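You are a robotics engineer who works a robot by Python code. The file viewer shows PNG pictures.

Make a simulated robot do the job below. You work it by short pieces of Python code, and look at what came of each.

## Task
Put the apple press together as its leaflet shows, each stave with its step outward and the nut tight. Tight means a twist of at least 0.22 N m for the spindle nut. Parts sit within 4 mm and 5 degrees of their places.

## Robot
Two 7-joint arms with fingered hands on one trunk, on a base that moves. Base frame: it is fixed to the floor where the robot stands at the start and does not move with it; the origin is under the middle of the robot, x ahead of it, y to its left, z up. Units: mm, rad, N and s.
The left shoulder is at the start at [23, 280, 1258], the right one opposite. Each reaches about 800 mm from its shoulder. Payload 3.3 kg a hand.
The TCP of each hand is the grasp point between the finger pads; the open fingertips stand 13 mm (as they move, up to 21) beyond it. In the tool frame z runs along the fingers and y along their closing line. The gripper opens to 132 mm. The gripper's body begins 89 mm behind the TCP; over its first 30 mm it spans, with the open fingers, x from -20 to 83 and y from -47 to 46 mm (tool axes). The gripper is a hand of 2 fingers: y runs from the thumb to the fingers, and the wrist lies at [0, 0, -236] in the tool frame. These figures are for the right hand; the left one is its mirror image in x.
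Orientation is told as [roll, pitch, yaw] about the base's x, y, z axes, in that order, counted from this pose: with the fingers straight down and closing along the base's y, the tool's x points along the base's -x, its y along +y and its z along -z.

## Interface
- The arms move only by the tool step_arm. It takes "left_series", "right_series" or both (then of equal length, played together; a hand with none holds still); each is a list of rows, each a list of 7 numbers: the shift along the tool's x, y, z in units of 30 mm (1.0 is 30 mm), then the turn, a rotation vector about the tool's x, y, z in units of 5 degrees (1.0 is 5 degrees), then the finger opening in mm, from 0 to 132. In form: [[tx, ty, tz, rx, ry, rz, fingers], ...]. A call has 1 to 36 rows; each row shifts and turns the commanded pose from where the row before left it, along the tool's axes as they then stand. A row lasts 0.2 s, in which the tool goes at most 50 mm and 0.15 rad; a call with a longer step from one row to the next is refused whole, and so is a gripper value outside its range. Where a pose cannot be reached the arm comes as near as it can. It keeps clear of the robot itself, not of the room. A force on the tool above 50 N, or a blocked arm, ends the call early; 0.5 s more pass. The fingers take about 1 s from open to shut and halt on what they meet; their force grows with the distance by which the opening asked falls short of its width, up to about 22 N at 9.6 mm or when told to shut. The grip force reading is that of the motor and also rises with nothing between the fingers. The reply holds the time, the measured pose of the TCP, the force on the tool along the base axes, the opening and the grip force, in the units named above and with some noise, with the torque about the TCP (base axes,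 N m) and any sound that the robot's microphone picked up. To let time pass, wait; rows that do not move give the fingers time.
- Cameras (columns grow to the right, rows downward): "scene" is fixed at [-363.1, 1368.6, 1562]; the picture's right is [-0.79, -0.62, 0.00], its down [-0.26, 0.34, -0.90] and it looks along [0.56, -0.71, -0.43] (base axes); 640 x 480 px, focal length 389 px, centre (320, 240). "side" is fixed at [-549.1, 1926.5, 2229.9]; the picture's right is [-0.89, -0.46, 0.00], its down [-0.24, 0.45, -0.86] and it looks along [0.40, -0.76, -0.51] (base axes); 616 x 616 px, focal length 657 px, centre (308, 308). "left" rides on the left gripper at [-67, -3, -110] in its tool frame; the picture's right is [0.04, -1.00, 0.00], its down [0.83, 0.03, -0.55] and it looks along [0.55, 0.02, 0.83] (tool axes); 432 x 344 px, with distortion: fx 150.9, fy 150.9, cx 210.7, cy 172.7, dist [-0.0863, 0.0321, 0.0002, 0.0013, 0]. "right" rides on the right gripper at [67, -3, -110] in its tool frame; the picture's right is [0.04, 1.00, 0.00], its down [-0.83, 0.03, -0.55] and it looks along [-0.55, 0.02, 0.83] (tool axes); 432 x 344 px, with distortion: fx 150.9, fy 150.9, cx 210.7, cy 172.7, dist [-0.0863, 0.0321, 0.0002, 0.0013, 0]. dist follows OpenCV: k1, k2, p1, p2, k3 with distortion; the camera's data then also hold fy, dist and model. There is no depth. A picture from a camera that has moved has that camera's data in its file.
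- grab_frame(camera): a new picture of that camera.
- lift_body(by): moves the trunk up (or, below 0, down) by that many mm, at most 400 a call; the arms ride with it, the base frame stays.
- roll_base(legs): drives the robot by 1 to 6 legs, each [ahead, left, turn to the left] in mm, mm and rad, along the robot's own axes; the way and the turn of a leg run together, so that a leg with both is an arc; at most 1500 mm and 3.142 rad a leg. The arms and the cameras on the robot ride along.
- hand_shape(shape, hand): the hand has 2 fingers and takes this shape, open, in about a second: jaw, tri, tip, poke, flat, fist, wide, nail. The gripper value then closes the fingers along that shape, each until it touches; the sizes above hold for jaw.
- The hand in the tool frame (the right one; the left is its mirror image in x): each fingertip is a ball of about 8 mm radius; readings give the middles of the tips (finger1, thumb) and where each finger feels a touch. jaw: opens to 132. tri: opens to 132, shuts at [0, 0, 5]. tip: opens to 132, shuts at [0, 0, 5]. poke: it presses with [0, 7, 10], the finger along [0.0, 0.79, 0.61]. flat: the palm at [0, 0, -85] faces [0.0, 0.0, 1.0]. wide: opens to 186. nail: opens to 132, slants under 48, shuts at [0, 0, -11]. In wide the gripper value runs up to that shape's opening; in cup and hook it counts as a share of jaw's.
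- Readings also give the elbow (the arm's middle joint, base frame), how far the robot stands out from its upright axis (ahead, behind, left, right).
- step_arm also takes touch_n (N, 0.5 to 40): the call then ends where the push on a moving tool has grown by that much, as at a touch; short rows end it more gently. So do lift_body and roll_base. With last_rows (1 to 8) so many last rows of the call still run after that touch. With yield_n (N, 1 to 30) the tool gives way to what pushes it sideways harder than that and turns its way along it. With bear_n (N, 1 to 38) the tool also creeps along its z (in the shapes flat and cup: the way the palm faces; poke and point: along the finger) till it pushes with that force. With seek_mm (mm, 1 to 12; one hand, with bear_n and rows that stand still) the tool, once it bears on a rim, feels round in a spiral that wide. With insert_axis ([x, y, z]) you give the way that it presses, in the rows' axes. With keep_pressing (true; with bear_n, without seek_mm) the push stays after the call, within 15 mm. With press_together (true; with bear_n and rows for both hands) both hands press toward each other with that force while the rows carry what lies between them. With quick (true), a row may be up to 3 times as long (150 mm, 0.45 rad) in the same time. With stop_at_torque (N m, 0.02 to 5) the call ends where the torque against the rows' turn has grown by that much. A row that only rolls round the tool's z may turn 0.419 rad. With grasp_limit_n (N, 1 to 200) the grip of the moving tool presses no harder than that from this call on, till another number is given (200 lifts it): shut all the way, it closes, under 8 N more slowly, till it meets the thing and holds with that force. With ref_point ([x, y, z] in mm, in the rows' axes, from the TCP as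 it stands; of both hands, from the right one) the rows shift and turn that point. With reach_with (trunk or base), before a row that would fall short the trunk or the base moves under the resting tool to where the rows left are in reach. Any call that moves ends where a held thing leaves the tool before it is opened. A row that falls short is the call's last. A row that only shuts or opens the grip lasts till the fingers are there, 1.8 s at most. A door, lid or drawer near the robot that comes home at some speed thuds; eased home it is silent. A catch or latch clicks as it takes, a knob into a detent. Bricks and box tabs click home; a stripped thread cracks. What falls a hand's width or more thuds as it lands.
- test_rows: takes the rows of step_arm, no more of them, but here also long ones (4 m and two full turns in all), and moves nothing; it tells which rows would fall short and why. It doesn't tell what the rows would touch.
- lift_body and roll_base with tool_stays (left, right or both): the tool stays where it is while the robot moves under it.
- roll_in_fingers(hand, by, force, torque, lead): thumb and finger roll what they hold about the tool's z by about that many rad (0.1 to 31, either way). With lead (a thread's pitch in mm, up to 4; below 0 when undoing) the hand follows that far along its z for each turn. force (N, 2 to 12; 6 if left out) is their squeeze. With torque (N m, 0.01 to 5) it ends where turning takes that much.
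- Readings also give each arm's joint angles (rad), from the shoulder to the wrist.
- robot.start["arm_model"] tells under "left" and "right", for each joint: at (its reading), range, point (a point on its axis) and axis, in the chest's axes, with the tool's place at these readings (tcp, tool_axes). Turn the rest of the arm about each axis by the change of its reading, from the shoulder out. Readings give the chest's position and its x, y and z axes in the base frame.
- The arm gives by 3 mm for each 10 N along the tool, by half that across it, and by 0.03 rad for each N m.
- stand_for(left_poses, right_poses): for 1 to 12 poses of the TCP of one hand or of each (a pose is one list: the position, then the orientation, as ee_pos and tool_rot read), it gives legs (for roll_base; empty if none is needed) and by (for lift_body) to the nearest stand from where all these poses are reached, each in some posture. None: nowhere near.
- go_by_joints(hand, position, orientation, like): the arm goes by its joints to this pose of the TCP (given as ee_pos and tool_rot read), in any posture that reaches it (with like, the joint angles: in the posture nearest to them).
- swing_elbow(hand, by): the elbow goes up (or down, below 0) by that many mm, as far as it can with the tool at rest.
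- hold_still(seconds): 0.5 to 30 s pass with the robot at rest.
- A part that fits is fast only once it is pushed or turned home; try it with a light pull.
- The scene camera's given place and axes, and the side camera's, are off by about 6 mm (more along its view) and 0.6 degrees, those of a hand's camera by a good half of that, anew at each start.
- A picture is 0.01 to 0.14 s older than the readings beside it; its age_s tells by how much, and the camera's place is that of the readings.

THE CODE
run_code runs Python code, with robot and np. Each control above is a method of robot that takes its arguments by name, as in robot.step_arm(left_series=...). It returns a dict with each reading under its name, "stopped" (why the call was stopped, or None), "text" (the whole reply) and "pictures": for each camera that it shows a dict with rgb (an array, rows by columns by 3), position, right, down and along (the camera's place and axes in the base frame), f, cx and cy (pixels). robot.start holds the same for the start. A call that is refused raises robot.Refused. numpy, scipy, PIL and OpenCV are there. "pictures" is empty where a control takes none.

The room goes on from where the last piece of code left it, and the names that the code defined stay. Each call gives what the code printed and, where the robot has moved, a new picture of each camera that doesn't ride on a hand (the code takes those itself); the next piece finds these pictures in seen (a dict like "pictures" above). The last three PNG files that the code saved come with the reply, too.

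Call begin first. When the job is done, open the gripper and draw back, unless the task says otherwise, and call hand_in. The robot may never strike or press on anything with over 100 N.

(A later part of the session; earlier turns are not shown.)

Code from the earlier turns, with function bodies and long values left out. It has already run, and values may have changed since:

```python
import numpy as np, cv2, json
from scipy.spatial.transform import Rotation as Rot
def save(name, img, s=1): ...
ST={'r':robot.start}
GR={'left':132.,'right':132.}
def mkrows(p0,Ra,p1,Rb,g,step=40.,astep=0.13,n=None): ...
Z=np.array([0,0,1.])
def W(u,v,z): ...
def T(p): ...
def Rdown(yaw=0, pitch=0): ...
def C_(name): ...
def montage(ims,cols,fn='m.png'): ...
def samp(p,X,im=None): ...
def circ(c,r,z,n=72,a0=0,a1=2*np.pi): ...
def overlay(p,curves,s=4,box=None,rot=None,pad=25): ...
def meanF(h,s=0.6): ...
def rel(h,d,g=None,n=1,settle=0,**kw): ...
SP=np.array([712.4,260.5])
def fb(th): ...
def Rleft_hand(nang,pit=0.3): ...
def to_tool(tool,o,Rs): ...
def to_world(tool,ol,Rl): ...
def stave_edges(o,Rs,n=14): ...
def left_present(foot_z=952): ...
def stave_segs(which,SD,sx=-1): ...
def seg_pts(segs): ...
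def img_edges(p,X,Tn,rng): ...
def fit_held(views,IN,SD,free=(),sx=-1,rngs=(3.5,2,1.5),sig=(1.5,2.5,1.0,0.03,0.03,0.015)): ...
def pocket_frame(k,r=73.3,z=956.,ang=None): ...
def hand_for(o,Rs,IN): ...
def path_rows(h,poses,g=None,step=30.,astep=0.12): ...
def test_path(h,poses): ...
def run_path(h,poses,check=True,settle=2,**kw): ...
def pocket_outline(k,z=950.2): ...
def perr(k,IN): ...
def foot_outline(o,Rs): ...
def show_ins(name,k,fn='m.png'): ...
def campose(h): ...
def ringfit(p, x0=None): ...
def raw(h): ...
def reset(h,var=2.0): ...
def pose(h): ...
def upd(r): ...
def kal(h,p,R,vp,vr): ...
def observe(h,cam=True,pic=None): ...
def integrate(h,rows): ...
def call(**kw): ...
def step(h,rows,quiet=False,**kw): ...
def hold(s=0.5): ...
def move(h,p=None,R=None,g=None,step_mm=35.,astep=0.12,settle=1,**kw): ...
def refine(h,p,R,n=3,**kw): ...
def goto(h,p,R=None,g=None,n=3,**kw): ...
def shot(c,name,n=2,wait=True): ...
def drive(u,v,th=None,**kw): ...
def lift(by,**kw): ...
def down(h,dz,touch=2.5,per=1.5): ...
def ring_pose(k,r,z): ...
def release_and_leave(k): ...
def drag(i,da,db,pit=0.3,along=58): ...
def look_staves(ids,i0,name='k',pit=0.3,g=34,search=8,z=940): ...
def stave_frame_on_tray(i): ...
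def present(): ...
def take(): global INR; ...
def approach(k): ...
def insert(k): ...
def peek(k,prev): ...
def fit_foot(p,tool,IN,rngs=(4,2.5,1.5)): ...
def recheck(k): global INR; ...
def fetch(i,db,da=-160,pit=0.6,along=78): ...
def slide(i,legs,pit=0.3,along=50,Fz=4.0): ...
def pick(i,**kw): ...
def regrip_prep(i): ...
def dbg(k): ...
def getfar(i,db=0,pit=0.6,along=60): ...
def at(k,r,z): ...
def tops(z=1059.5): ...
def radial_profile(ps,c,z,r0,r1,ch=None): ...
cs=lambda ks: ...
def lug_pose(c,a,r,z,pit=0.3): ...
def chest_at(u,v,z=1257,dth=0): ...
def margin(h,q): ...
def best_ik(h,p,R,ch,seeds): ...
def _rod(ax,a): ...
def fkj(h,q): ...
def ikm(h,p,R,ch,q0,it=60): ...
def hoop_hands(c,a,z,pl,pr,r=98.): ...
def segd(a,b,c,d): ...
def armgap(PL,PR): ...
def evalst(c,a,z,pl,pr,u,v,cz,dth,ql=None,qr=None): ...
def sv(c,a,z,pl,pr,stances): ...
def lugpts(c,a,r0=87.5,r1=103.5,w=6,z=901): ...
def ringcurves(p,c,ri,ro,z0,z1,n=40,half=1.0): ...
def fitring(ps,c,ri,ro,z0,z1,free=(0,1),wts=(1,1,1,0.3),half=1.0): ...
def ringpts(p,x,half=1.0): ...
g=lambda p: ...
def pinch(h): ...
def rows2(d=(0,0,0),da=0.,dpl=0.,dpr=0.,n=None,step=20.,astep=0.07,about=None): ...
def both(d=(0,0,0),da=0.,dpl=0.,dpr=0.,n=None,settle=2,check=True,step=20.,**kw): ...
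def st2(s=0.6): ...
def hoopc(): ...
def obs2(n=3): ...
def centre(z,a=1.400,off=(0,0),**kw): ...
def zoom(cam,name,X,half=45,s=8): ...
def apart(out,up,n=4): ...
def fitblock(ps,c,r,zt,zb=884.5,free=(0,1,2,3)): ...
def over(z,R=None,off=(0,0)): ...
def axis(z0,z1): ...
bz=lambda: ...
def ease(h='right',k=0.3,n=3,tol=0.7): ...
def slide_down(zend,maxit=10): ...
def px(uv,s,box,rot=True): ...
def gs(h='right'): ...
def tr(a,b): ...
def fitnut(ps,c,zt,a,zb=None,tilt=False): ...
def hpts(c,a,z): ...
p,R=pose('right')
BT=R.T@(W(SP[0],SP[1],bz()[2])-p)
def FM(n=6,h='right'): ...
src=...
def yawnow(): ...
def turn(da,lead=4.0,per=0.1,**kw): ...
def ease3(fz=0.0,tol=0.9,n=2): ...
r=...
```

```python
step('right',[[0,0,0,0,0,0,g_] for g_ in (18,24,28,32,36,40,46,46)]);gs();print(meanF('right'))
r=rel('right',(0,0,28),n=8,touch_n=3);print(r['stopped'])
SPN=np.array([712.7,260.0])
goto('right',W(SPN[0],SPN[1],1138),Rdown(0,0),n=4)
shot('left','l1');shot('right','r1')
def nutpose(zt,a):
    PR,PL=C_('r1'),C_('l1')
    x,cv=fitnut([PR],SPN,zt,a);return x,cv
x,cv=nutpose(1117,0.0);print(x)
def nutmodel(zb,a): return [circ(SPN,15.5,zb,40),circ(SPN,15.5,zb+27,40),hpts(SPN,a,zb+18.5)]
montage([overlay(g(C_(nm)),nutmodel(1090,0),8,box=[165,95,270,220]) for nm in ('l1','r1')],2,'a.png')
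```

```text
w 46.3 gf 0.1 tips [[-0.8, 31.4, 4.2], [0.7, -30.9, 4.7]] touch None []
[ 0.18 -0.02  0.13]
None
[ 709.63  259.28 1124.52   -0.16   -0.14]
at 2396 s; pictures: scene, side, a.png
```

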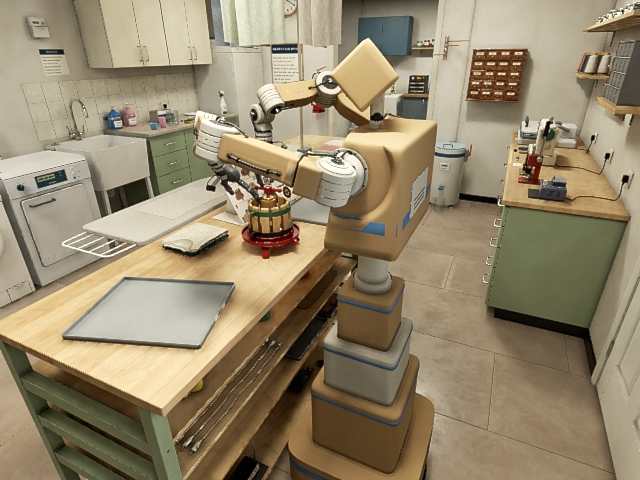

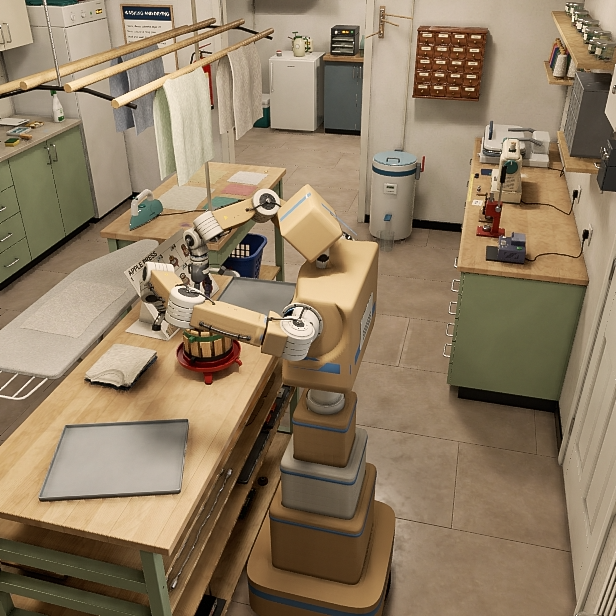

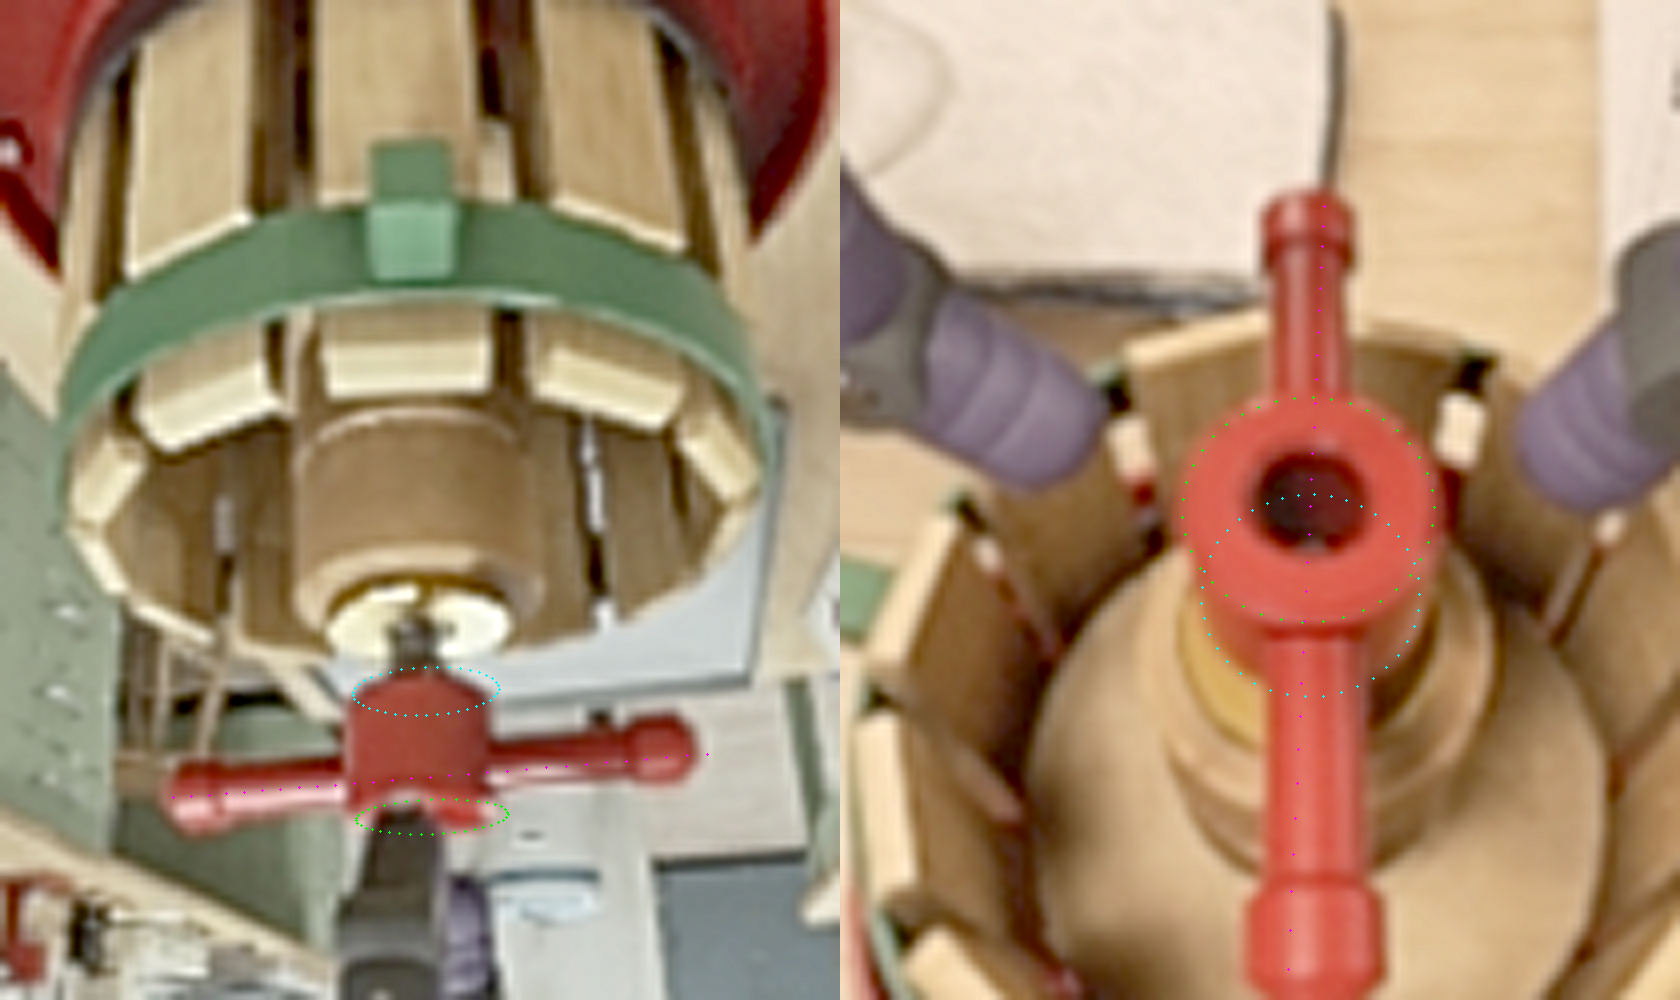

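```python
src='''
def regrip(zb,h,lim=9,g0=46):
    global BT
    BT=np.array([0,-0.7,22.]);R=Rdown(h+np.pi,0);y0=yawnow()
    zt=max(pose('right')[0][2],zb+46)
    run_path('right',[(W(SPN[0],SPN[1],zt)-Rdown(y,0)@[0,-0.7,0],Rdown(y,0)) for y in np.linspace(y0,h+np.pi,4)[1:]],check=False)
    goto('right',W(SPN[0],SPN[1],zb+22)-R@BT,R,n=3)
    r=down('right',22,touch=2.5,per=2.0)
    assert not r['stopped'],r['stopped']
    step('right',[[0,0,0,0,0,0,g_] for g_ in (40,36,32,28,24,20,16,14,14)],grasp_limit_n=lim);gs()
    return meanF('right')
def letgo():
    step('right',[[0,0,0,0,0,0,g_] for g_ in (20,26,30,34,40,46,46)])
    r=rel('right',(0,0,25),n=6,touch_n=3);assert not r['stopped']
def stroke(total=-np.pi,parts=4,per=0.08,lead=4.0,lim=0.15):
    for i in range(parts):
        r=turn(total/parts,lead=lead,per=per,stop_at_torque=lim);f,m=FM(2);t=ST['r'].get('right_touch')
        print('STOP' if r['stopped'] else '',round(yawnow(),2),bz().round(1),f,m,ST['r']['right_width'],t)
        if r['stopped']: print(r['stopped']);return False
        if np.abs(f).max()>1.8: rel('right',np.clip(f*[0.2,0.2,0.3],-0.8,0.8),settle=2)
    return True
'''
open('lib32.py','w').write(src);exec(src)
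print(regrip(1090.3,0.05),bz())
shot('right','r0')
ok=stroke()
shot('right','r2')
if ok: letgo()
shot('left','l1')
montage([overlay(g(C_('r0')),[],5,box=[165,95,270,220]),overlay(g(C_('r2')),[],5,box=[165,95,270,220]),overlay(g(C_('l1')),nutmodel(1088.3,0.05),10,box=[175,150,265,212])],3,'a.png')
```

```text
w 29.4 gf 5.8 tips [[0.4, 20.3, 4.4], [0.2, -21.6, 4.6]] touch [[-2.3, 15.8, 5.1], [-2.2, -16.0, 4.5]] []
[ 0.76  1.1  -0.02] [ 712.56  260.13 1090.12]
 2.41 [ 713.   260.4 1089.8] [ 0.86 -2.24  0.1 ] [-0.03  0.01  0.05] 27.8 [[-0.9, 16.2, 5.1], [-1.8, -16.2, 4.1]]
 1.62 [ 713.2  259.9 1089.3] [-0.27 -0.13  0.09] [-0.01  0.    0.06] 29.9 [[-0.3, 14.0, 4.1], [0.1, -15.3, 4.5]]
 0.84 [ 713.2  259.9 1088.8] [ 0.23 -0.34  1.01] [ 0.   -0.01  0.04] 27.9 [[-0.9, 14.3, 5.1], [0.7, -14.3, 5.1]]
 0.05 [ 713.2  259.9 1088.3] [-0.03 -2.6   0.34] [-0.03 -0.01  0.01] 26.9 [[-0.4, 13.7, 4.4], [0.7, -16.1, 4.6]]
at 2432 s; pictures: scene, side
```

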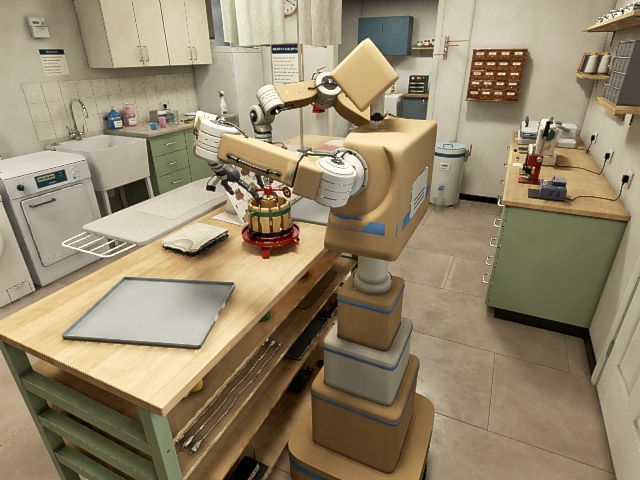

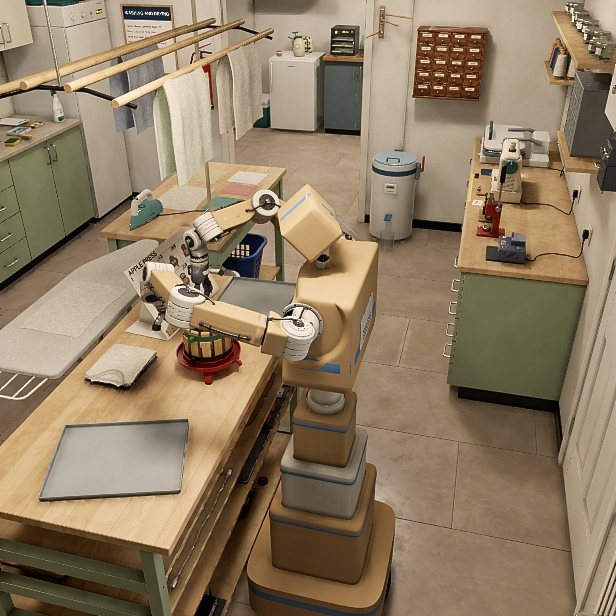

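```python
src='''
def redness(p):
    im=p['rgb'].astype(np.float32);return np.dstack([(im[...,0]-im[...,1])/(im.sum(2)+30)]*3)
def meas(zb,h,nm='m'):
    shot('right','mr');shot('left','ml');PR,PL=C_('mr'),C_('ml');ir,il=redness(PR),redness(PL)
    best=[]
    for a in h+np.arange(-0.9,0.9,0.01):
        d=np.array([np.cos(a),np.sin(a)]);n=np.array([-d[1],d[0]])
        X=np.array([W(*(SPN+s*d+t*n),zb+18.5) for s in list(range(22,54,3))+list(range(-54,-22,3)) for t in (-5,-3,0,3,5)])
        best.append((samp(PR,X,ir)[:,0].mean(),a))
    a=max(best)[1]
    zs=np.arange(1068,1100,0.1);pr=np.array([samp(PL,circ(SPN+[-1.7,0],15.3,z,9,1.4-0.5,1.4+0.62),il)[:,0].mean() for z in zs])
    top=np.median(pr[(zs>zb+5)&(zs<zb+9)]);k=np.where((pr<top*0.62)&(zs<zb+5))[0];z=zs[k[-1]] if len(k) else np.nan
    return z,a,np.hstack([overlay(g(PR),[hpts(SPN,a,zb+18.5)],4,box=[165,100,270,220]),overlay(g(PL),[],8,box=[178,150,258,210])])
'''
open('lib33.py','w').write(src);exec(src)
z,a,im=meas(1088.3,0.05);print(z,a);save('a.png',im)
```

```text
1089.6999999999803 0.5700000000000013
at 2433 s; pictures: scene, side, a.png
```

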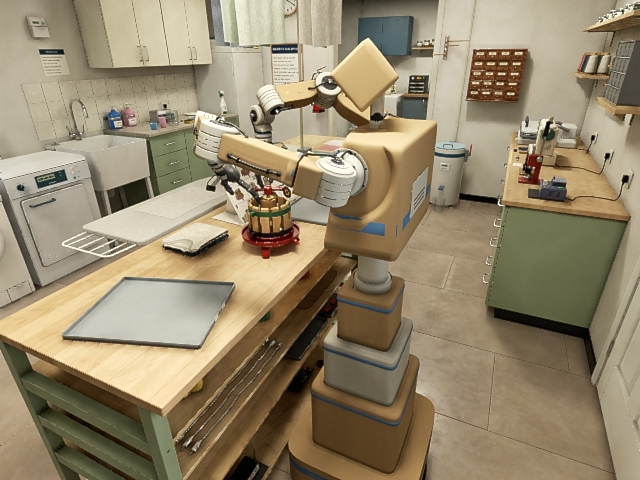

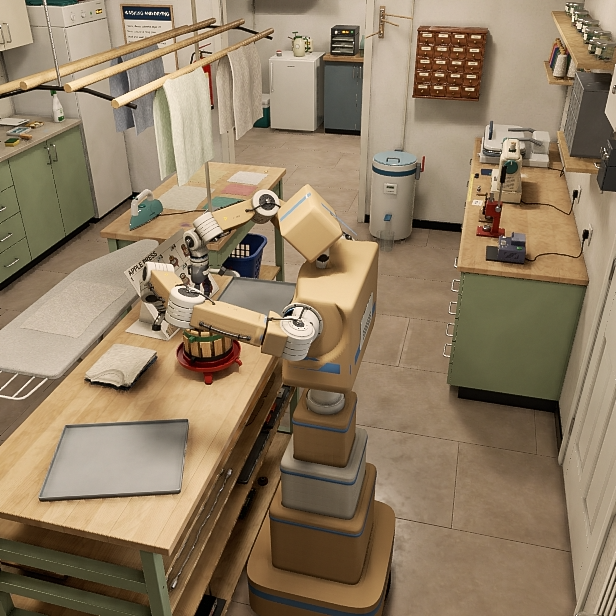

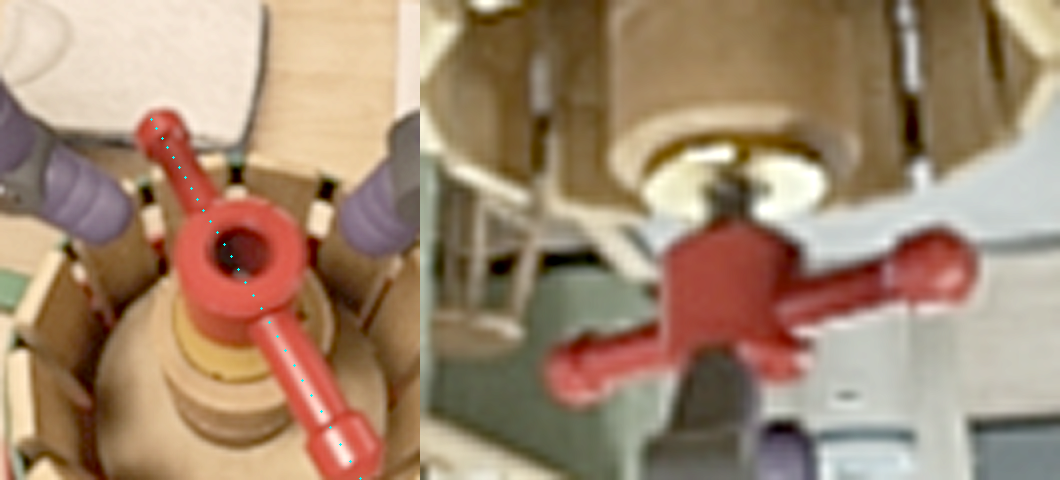

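```python
src='''
def enter(zb,h,y1=None):
    global BT
    BT=np.array([0,-0.3,22.]);y1=h-0.85+np.pi if y1 is None else y1;R=Rdown(y1,0);y0=yawnow()
    zt=max(pose('right')[0][2],zb+46)
    run_path('right',[(W(SPN[0],SPN[1],zt),Rdown(y,0)) for y in np.linspace(y0,y1,4)[1:]],check=False)
    goto('right',W(SPN[0],SPN[1],zb+22)-R@BT,R,n=3)
    r=down('right',22,touch=2.5,per=2.0)
    assert not r['stopped'],r['stopped']
def leave():
    turn(0.22,lead=0)
    r=rel('right',(0,0,25),n=6,touch_n=3);assert not r['stopped'],r['stopped']
def push(yend,parts=3,per=0.07,lead=4.0,lim=0.15):
    tot=yend-yawnow()
    for i in range(parts):
        r=turn(tot/parts,lead=lead,per=per,stop_at_torque=lim);f,m=FM(2);t=ST['r'].get('right_touch')
        print('STOP' if r['stopped'] else '',round(yawnow(),2),bz().round(1),f,m,t)
        if r['stopped']: print(r['stopped']);return False
    return True
'''
open('lib34.py','w').write(src);exec(src)
zb,h=1088.8,0.57;ims=[];LOG=[(z,a)]
for k in range(2):
    enter(zb,h)
    ok=push(-0.53)
    if not ok: break
    shot('right','r2');leave();zb-=2.0
    z,h,im=meas(zb,0.57);print('measured',round(z,1),round(h,2));LOG.append((z,h));ims.append(np.hstack([overlay(g(C_('r2')),[],4,box=[165,100,270,220]),im]))
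if ims: save('a.png',np.vstack(ims))
```

```text
1.73 [ 712.4  260.1 1088.2] [0.69 0.43 0.04] [-0.01  0.02  0.03] [None, [6.9, -27.6, 4.1]]
 0.6 [ 712.4  260.1 1087.5] [-0.43 -0.14 -0.12] [ 0.01 -0.    0.04] [[-5.1, 27.7, 3.5], [6.3, -27.8, 3.6]]
 -0.53 [ 712.4  260.1 1086.8] [-0.73  1.07  0.03] [ 0.02 -0.    0.04] [[-6.0, 27.8, 5.2], None]
measured 1088.2 0.55
 1.72 [ 713.   259.9 1086.1] [0.27 0.5  0.02] [-0.02 -0.    0.03] [None, [7.2, -27.8, 3.8]]
 0.59 [ 713.   259.9 1085.4] [-1.2  -0.09  0.24] [ 0.01 -0.02  0.04] [[-5.5, 27.9, 5.7], None]
 -0.53 [ 713.   259.9 1084.7] [-0.62  0.44  0.47] [ 0.02 -0.    0.03] [[-5.9, 27.5, 6.2], None]
measured 1085.4 0.53
at 2494 s; pictures: scene, side, a.png
```

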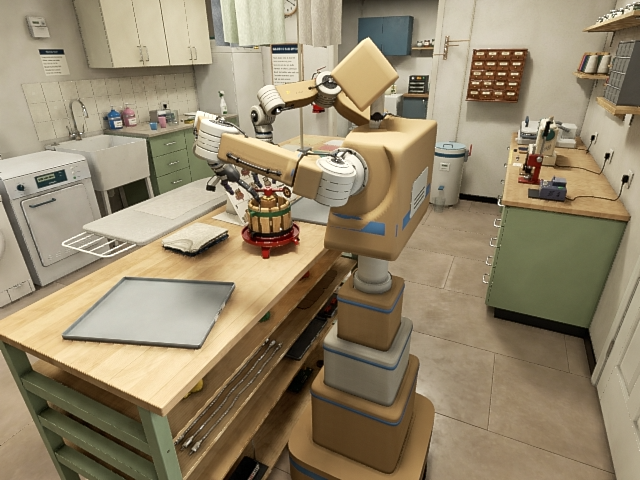

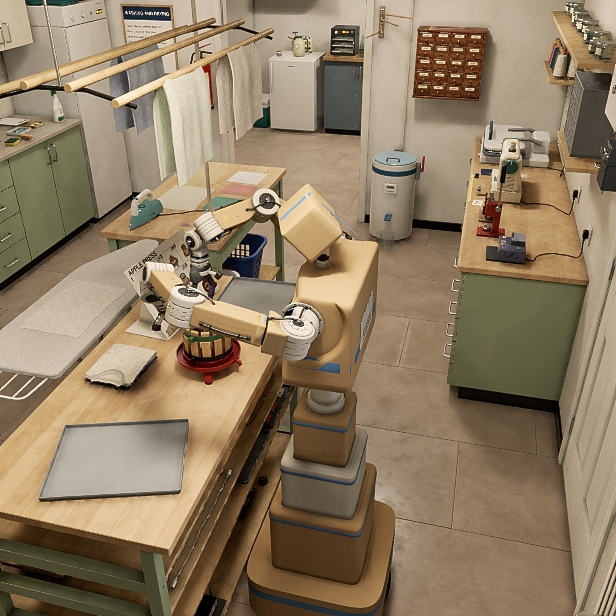

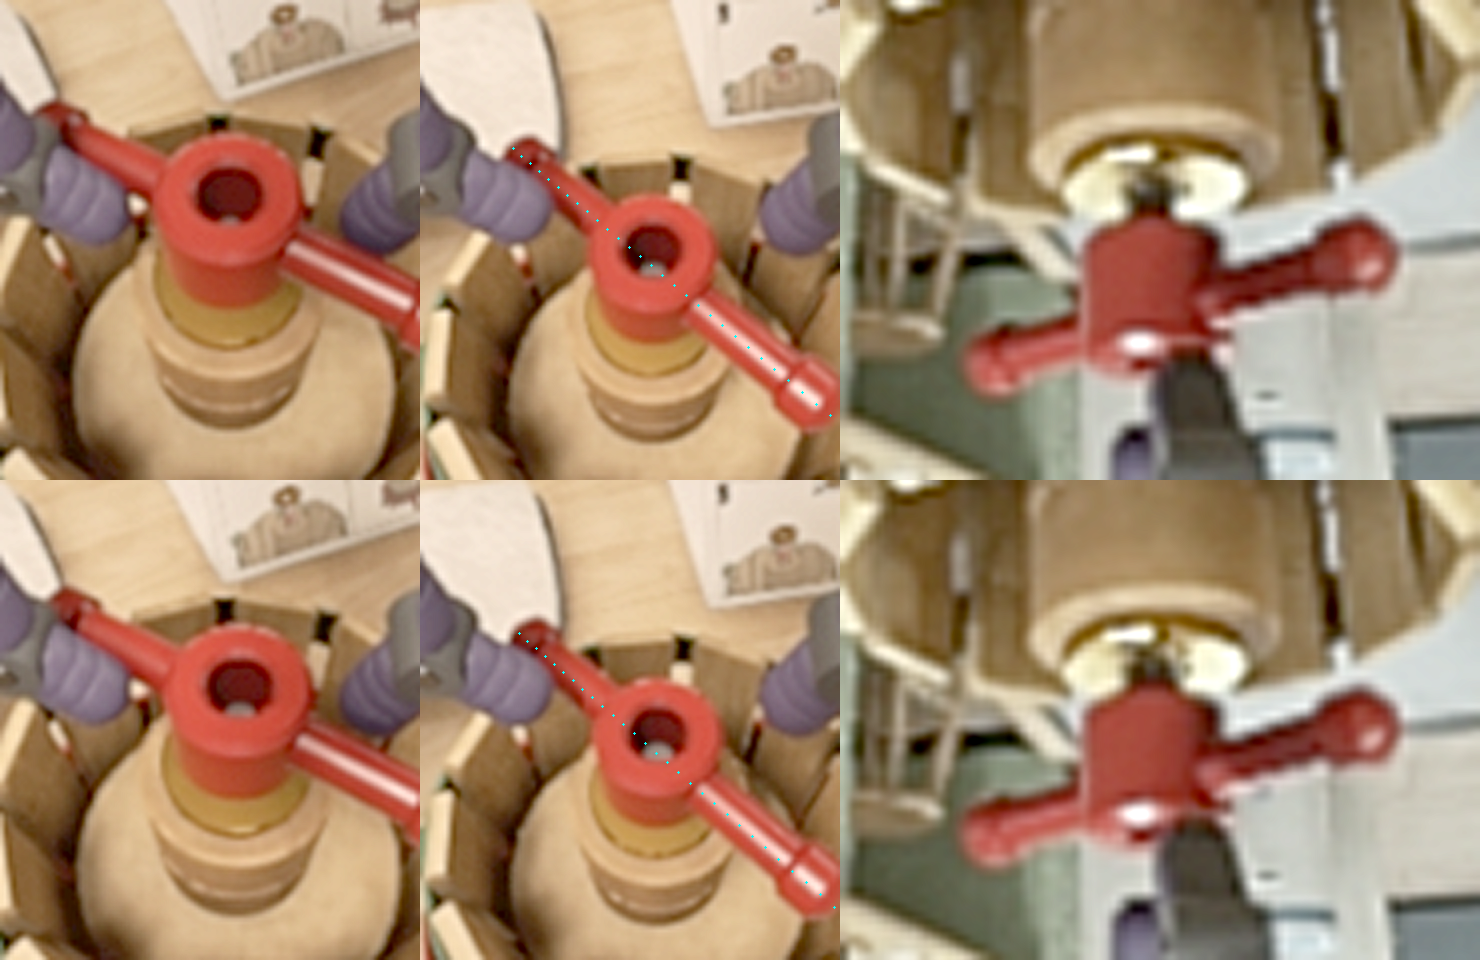

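```python
ims=[]
for k in range(3):
    enter(zb,h)
    ok=push(-0.53,per=0.07 if k<2 else 0.04)
    if not ok: break
    leave();zb-=2.05
    z,h,im=meas(zb,0.55);print('measured',round(z,1),round(h,2));LOG.append((z,h));ims.append(im)
if ims: save('a.png',np.vstack(ims))
print(zb)
```

```text
1.7 [ 712.7  260.  1084.1] [ 0.43  1.31 -0.08] [ 0.   -0.02  0.06] [None, [6.8, -29.2, 5.6]]
 0.59 [ 712.7  260.  1083.4] [-0.79 -0.08 -0.11] [-0.    0.04  0.03] [[-5.0, 28.2, 4.1], None]
 -0.53 [ 712.7  260.  1082.7] [0.22 0.34 0.21] [ 0.01 -0.    0.01] [[-6.4, 29.0, 5.7], [7.1, -28.6, 4.9]]
measured 1082.7 0.59
 1.74 [ 712.8  260.1 1082. ] [-0.15  0.06  0.01] [-0.02  0.01 -0.03] None
 0.61 [ 712.8  260.1 1081.2] [-1.29 -0.52  0.08] [ 0.   -0.01  0.04] [[-7.1, 28.2, 5.3], None]
 -0.53 [ 712.8  260.1 1080.5] [-0.35  1.09  0.36] [0.01 0.01 0.03] [[-6.3, 27.8, 5.8], None]
measured 1078.7 0.59
 1.74 [ 712.7  260.1 1079.9] [-0.16 -0.41 -0.19] [-0.02  0.01  0.06] [[-6.2, 27.8, 5.5], [6.8, -27.7, 4.5]]
 0.61 [ 712.7  260.1 1079.2] [-0.14 -0.14  0.18] [-0.    0.01  0.06] [[-5.4, 27.8, 5.2], [7.1, -27.6, 3.5]]
 -0.53 [ 712.7  260.1 1078.5] [-0.35  0.13  0.15] [ 0.    0.02 -0.01] [[-6.3, 27.9, 6.4], None]
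measured 1076.8 0.58
1078.65
at 2592 s; pictures: scene, side, a.png
```

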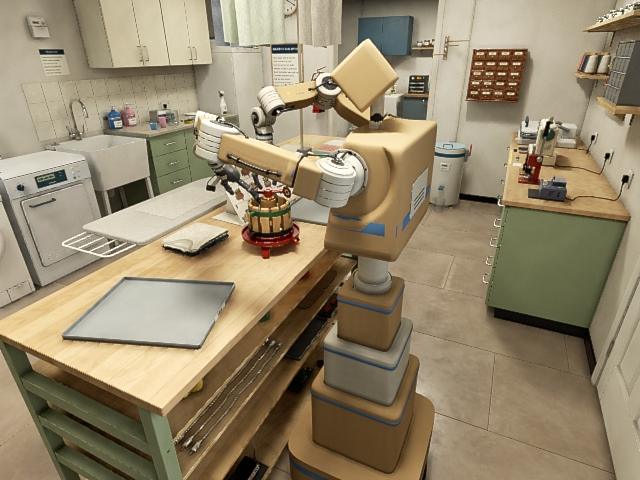

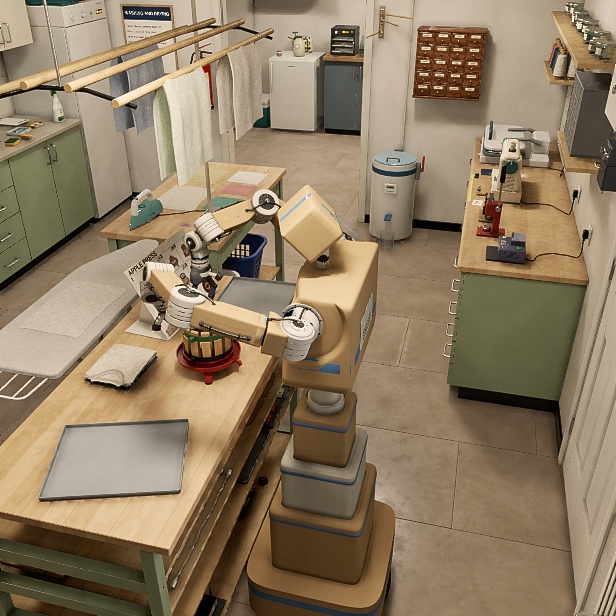

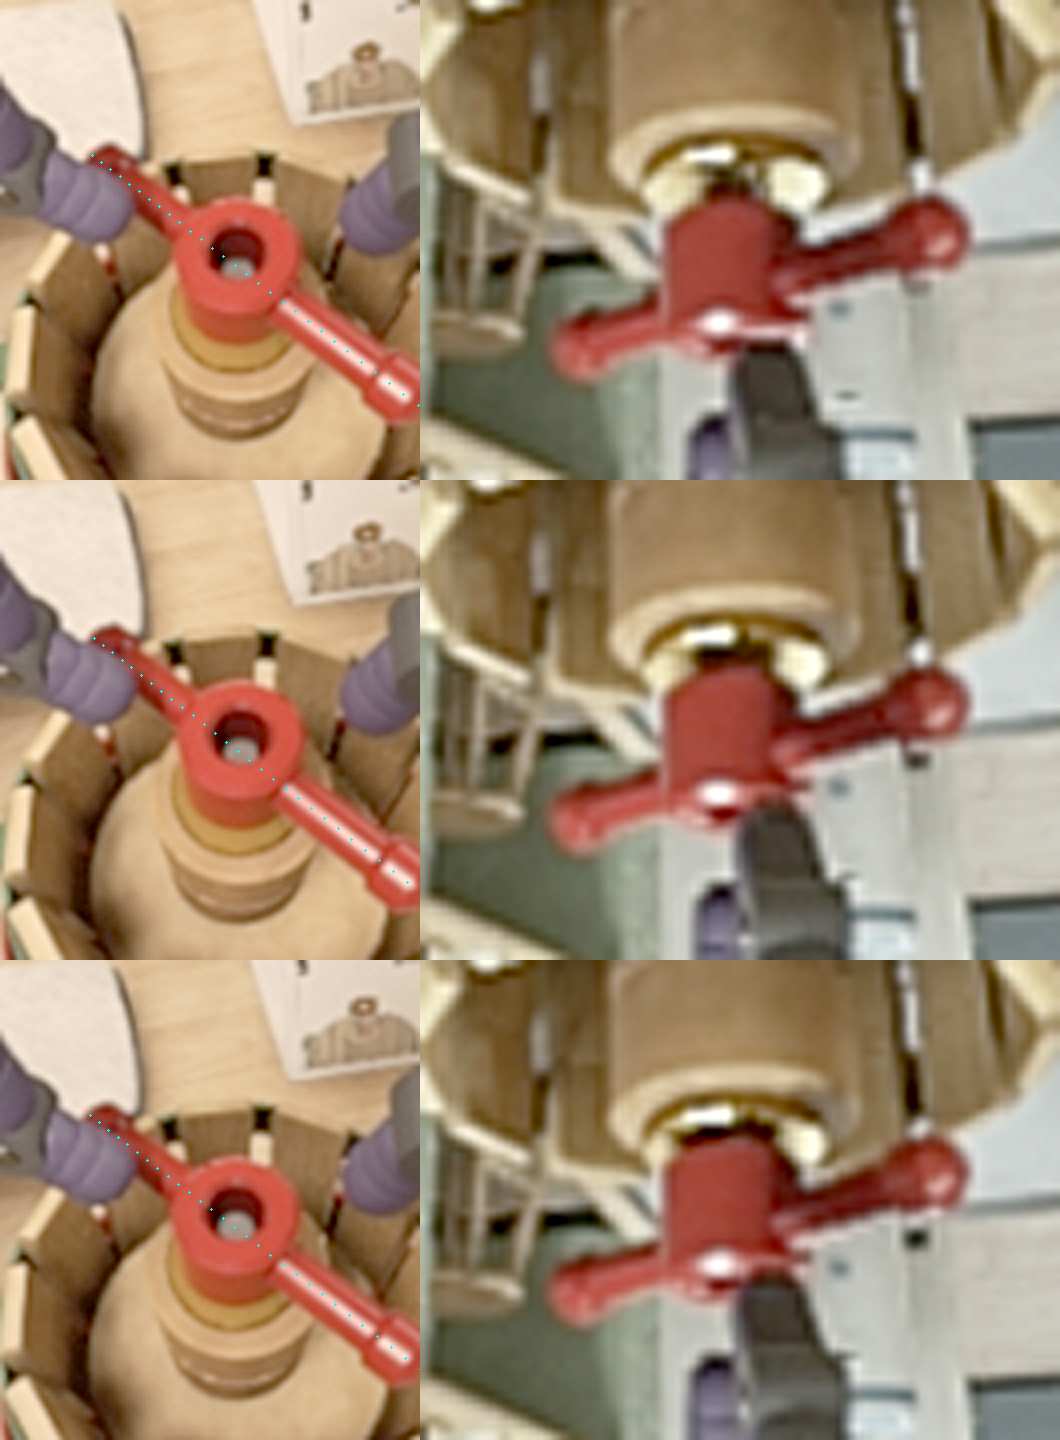

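```python
def creep(yend,per=0.0125,lim=0.12):
    while yawnow()>yend+0.01:
        da=max(-0.39,yend-yawnow())
        r=turn(da,per=per,stop_at_torque=lim);f,m=FM(2)
        print('STOP' if r['stopped'] else '',round(yawnow(),3),bz().round(1),f,m,ST['r'].get('right_touch'),[l for l in r['text'].split('\n') if 'sound' in l or 'heard' in l])
        if r['stopped'] or m[2]>0.13: print(r['stopped']);return False
    return True
zb=1078.0
enter(zb,h);print('baseline',*FM(6))
ok=creep(-0.53)
if ok:
    leave();zb-=2.05
    z,h,im=meas(zb,0.55);print('measured',round(z,1),round(h,2));LOG.append((z,h));save('a.png',im)
else:
    shot('left','l1');shot('right','r1')
    montage([overlay(g(C_(nm)),[],8,box=[165,110,270,220]) for nm in ('l1','r1')],2,'a.png')
```

```text
baseline [-0.09 -0.25 -0.08] [0.01 0.   0.  ]
 2.481 [ 712.9  260.  1077.3] [-0.47  0.49 -0.16] [ 0.02 -0.01  0.01] [None, [7.4, -28.5, 2.9]] []
 2.091 [ 712.9  260.  1077.1] [-0.66  1.23 -0.3 ] [0.   0.01 0.05] [None, [7.1, -27.8, 3.9]] []
 1.701 [ 712.9  260.  1076.9] [ 0.29  0.24 -0.62] [-0.01 -0.    0.05] [[-7.5, 27.9, 5.1], [7.5, -28.7, 3.8]] []
 1.311 [ 712.9  260.  1076.6] [-0.57 -0.44 -0.19] [-0.   -0.01  0.03] [[-5.7, 27.7, 4.1], None] []
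 0.921 [ 712.9  260.  1076.4] [-0.86 -0.55 -0.14] [ 0.02 -0.01  0.01] [[-5.7, 28.6, 5.0], None] []
 0.531 [ 712.9  260.  1076.1] [-1.42  0.02  0.27] [0.01 0.   0.04] [[-6.3, 27.5, 4.9], None] []
 0.141 [ 712.9  260.  1075.9] [-1.09  0.44 -0.29] [0.01 0.02 0.03] [[-6.4, 27.8, 5.0], None] []
 -0.249 [ 712.9  260.  1075.6] [-0.28  0.81 -0.42] [0.01 0.03 0.04] [[-6.1, 28.4, 4.4], None] []
 -0.53 [ 712.9  260.  1075.4] [-0.66  0.8  -0.6 ] [0.01 0.   0.04] [[-5.4, 28.1, 4.4], None] []
measured 1076.1 0.56
at 2681 s; pictures: scene, side, a.png
```

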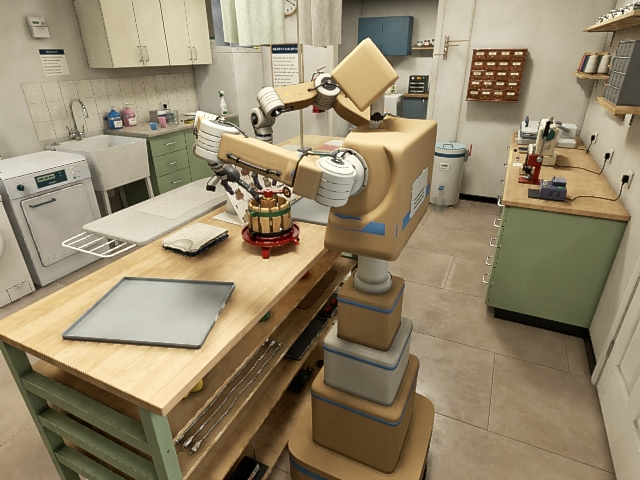

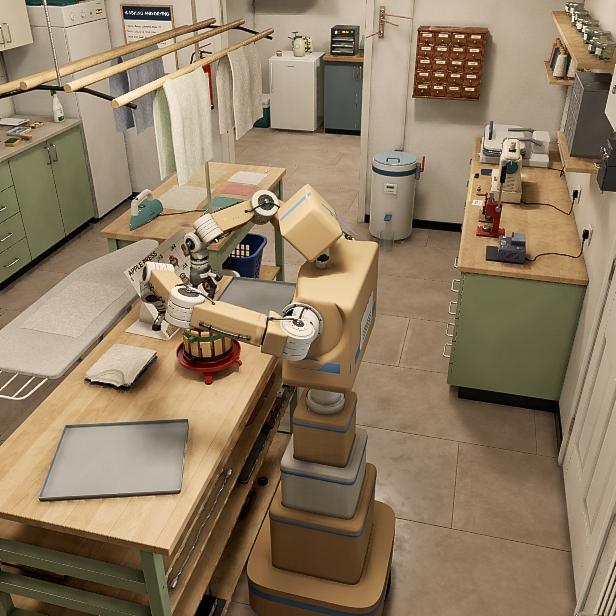

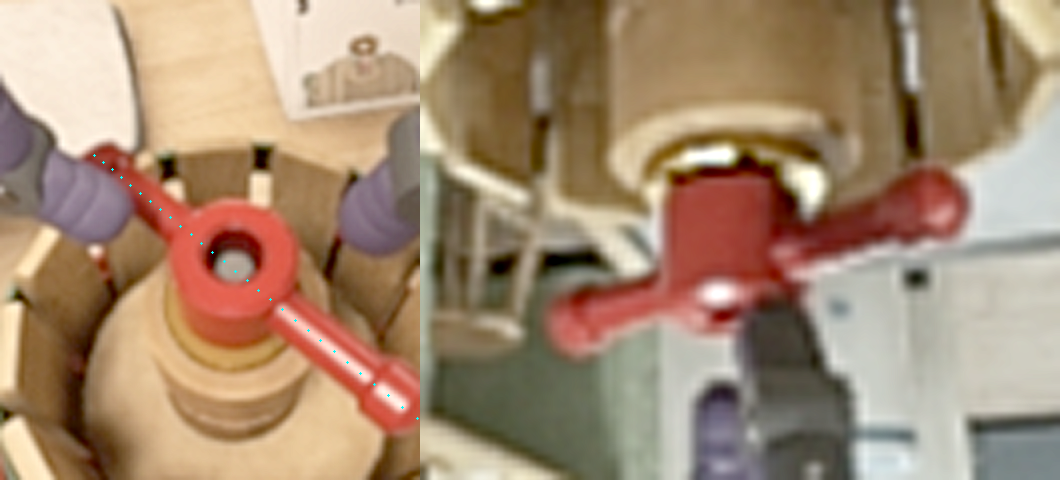

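```python
zb=1076.5
enter(zb,h);print('baseline',*FM(4))
ok=creep(-0.53)
if ok:
    leave();zb-=2.05
    z,h,im=meas(zb,0.55);print('measured',round(z,1),round(h,2));LOG.append((z,h));save('a.png',im)
else:
    shot('left','l1');shot('right','r1')
    montage([overlay(g(C_(nm)),[],8,box=[165,110,270,220]) for nm in ('l1','r1')],2,'a.png')
```

```text
baseline [ 0.06 -0.    0.13] [-0.01 -0.    0.01]
 2.462 [ 712.8  260.  1076.1] [-0.08  0.76  0.12] [-0.01 -0.    0.03] [None, [6.8, -29.1, 2.7]] []
 2.072 [ 712.8  260.  1075.9] [0.45 0.94 0.06] [0.01 0.02 0.01] [None, [7.2, -27.6, 3.7]] []
 1.682 [ 712.8  260.  1075.6] [ 0.18  0.1  -0.12] [-0.    0.02  0.09] [[-6.0, 28.7, 5.1], [6.1, -28.8, 3.8]] []
STOPPED: stopped in row 17 (right hand): the torque grew by the amount asked; the commanded pose is now the measured one
STOP 1.501 [ 713.2  259.6 1075. ] [-0.72 -0.6   0.19] [-0.    0.02  0.13] [[-5.8, 28.1, 3.4], [6.5, -29.0, 4.3]] []
stopped in row 17 (right hand): the torque grew by the amount asked; the commanded pose is now the measured one
at 2728 s; pictures: scene, side, a.png
```

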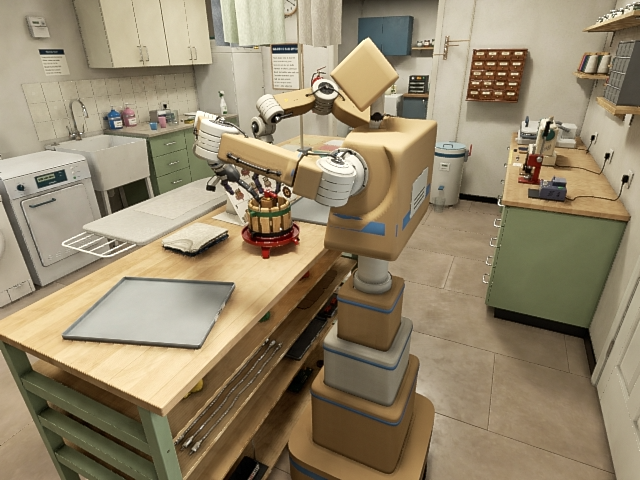

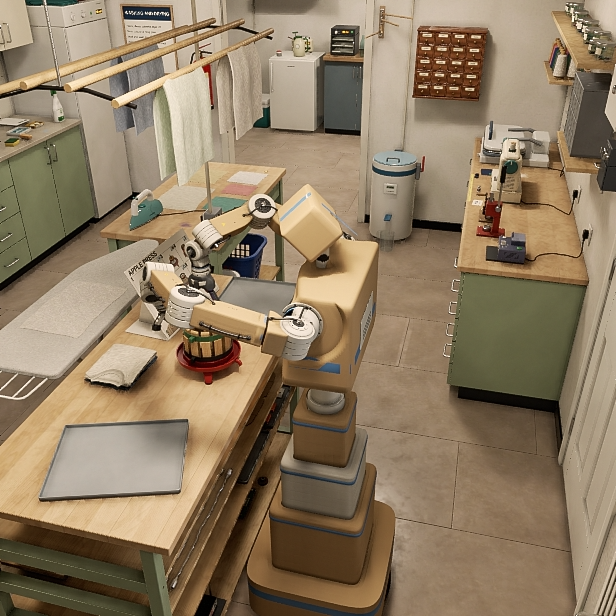

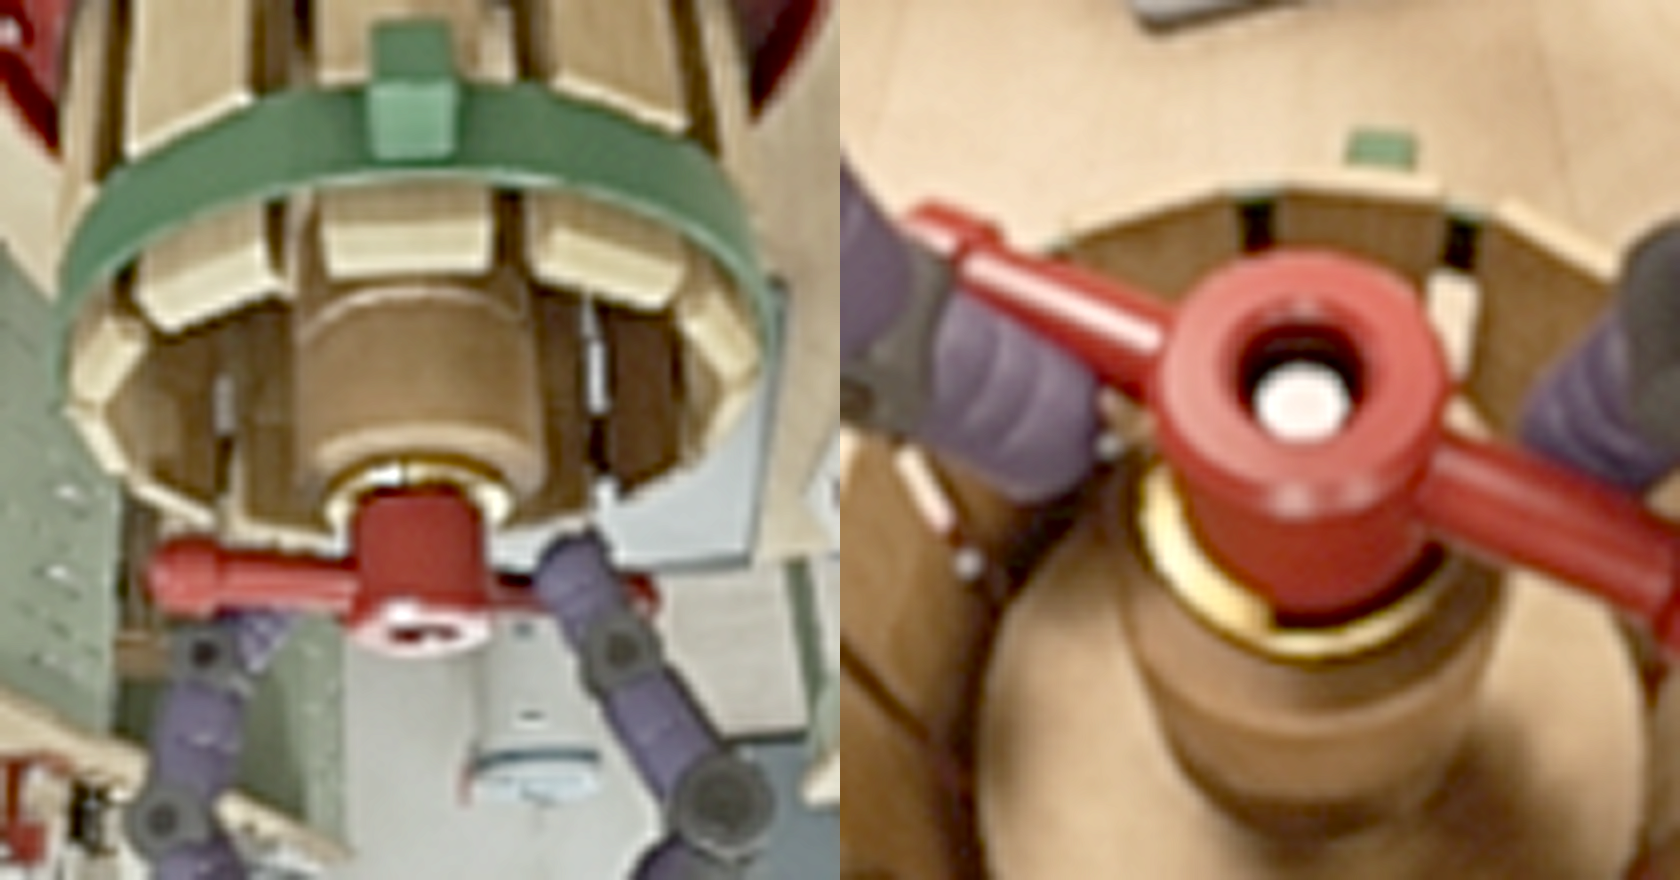

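```python
shot('left','t0')
TQ=[]
for i in range(25):
    r=turn(-0.035,per=0.012,stop_at_torque=0.2);f,m=FM(5)
    y=yawnow();TQ.append((y,m[2]))
    print('STOP' if r['stopped'] else '',round(y,3),f,m,ST['r'].get('right_touch'),[l for l in r['text'].split('\n') if 'sound' in l or 'heard' in l or 'micro' in l])
    if r['stopped'] or m[2]>0.31: break
    if np.hypot(f[0],f[1])>2.5: rel('right',np.r_[np.clip(f[:2]*0.15,-0.6,0.6),0],settle=2)
print(*FM(12))
shot('left','t1');shot('right','r1')
montage([overlay(g(C_(nm)),[],6,box=[150,80,280,220]) for nm in ('t0','t1')],2,'a.png')
```

```text
1.469 [-0.53 -0.23 -1.57] [-0.01  0.03  0.23] [[-5.9, 28.9, 4.3], [5.8, -29.6, 4.0]] []
 1.434 [-0.85 -0.47 -1.78] [-0.    0.03  0.24] [[-4.9, 28.7, 3.8], [5.5, -28.3, 4.5]] []
 1.399 [ 0.14 -0.4  -0.51] [-0.01  0.02  0.28] [[-4.8, 29.1, 4.2], [6.1, -28.6, 3.9]] []
 1.364 [-0.67 -0.71 -1.89] [0.01 0.03 0.28] [[-4.8, 29.1, 4.2], [6.8, -29.4, 4.0]] []
 1.329 [-1.47 -0.49 -1.6 ] [0.01 0.04 0.34] [[-5.4, 28.9, 3.6], [6.2, -28.8, 4.1]] []
[-1.97 -0.3  -1.74] [-0.   -0.    0.29]
at 2755 s; pictures: scene, side, a.png
```

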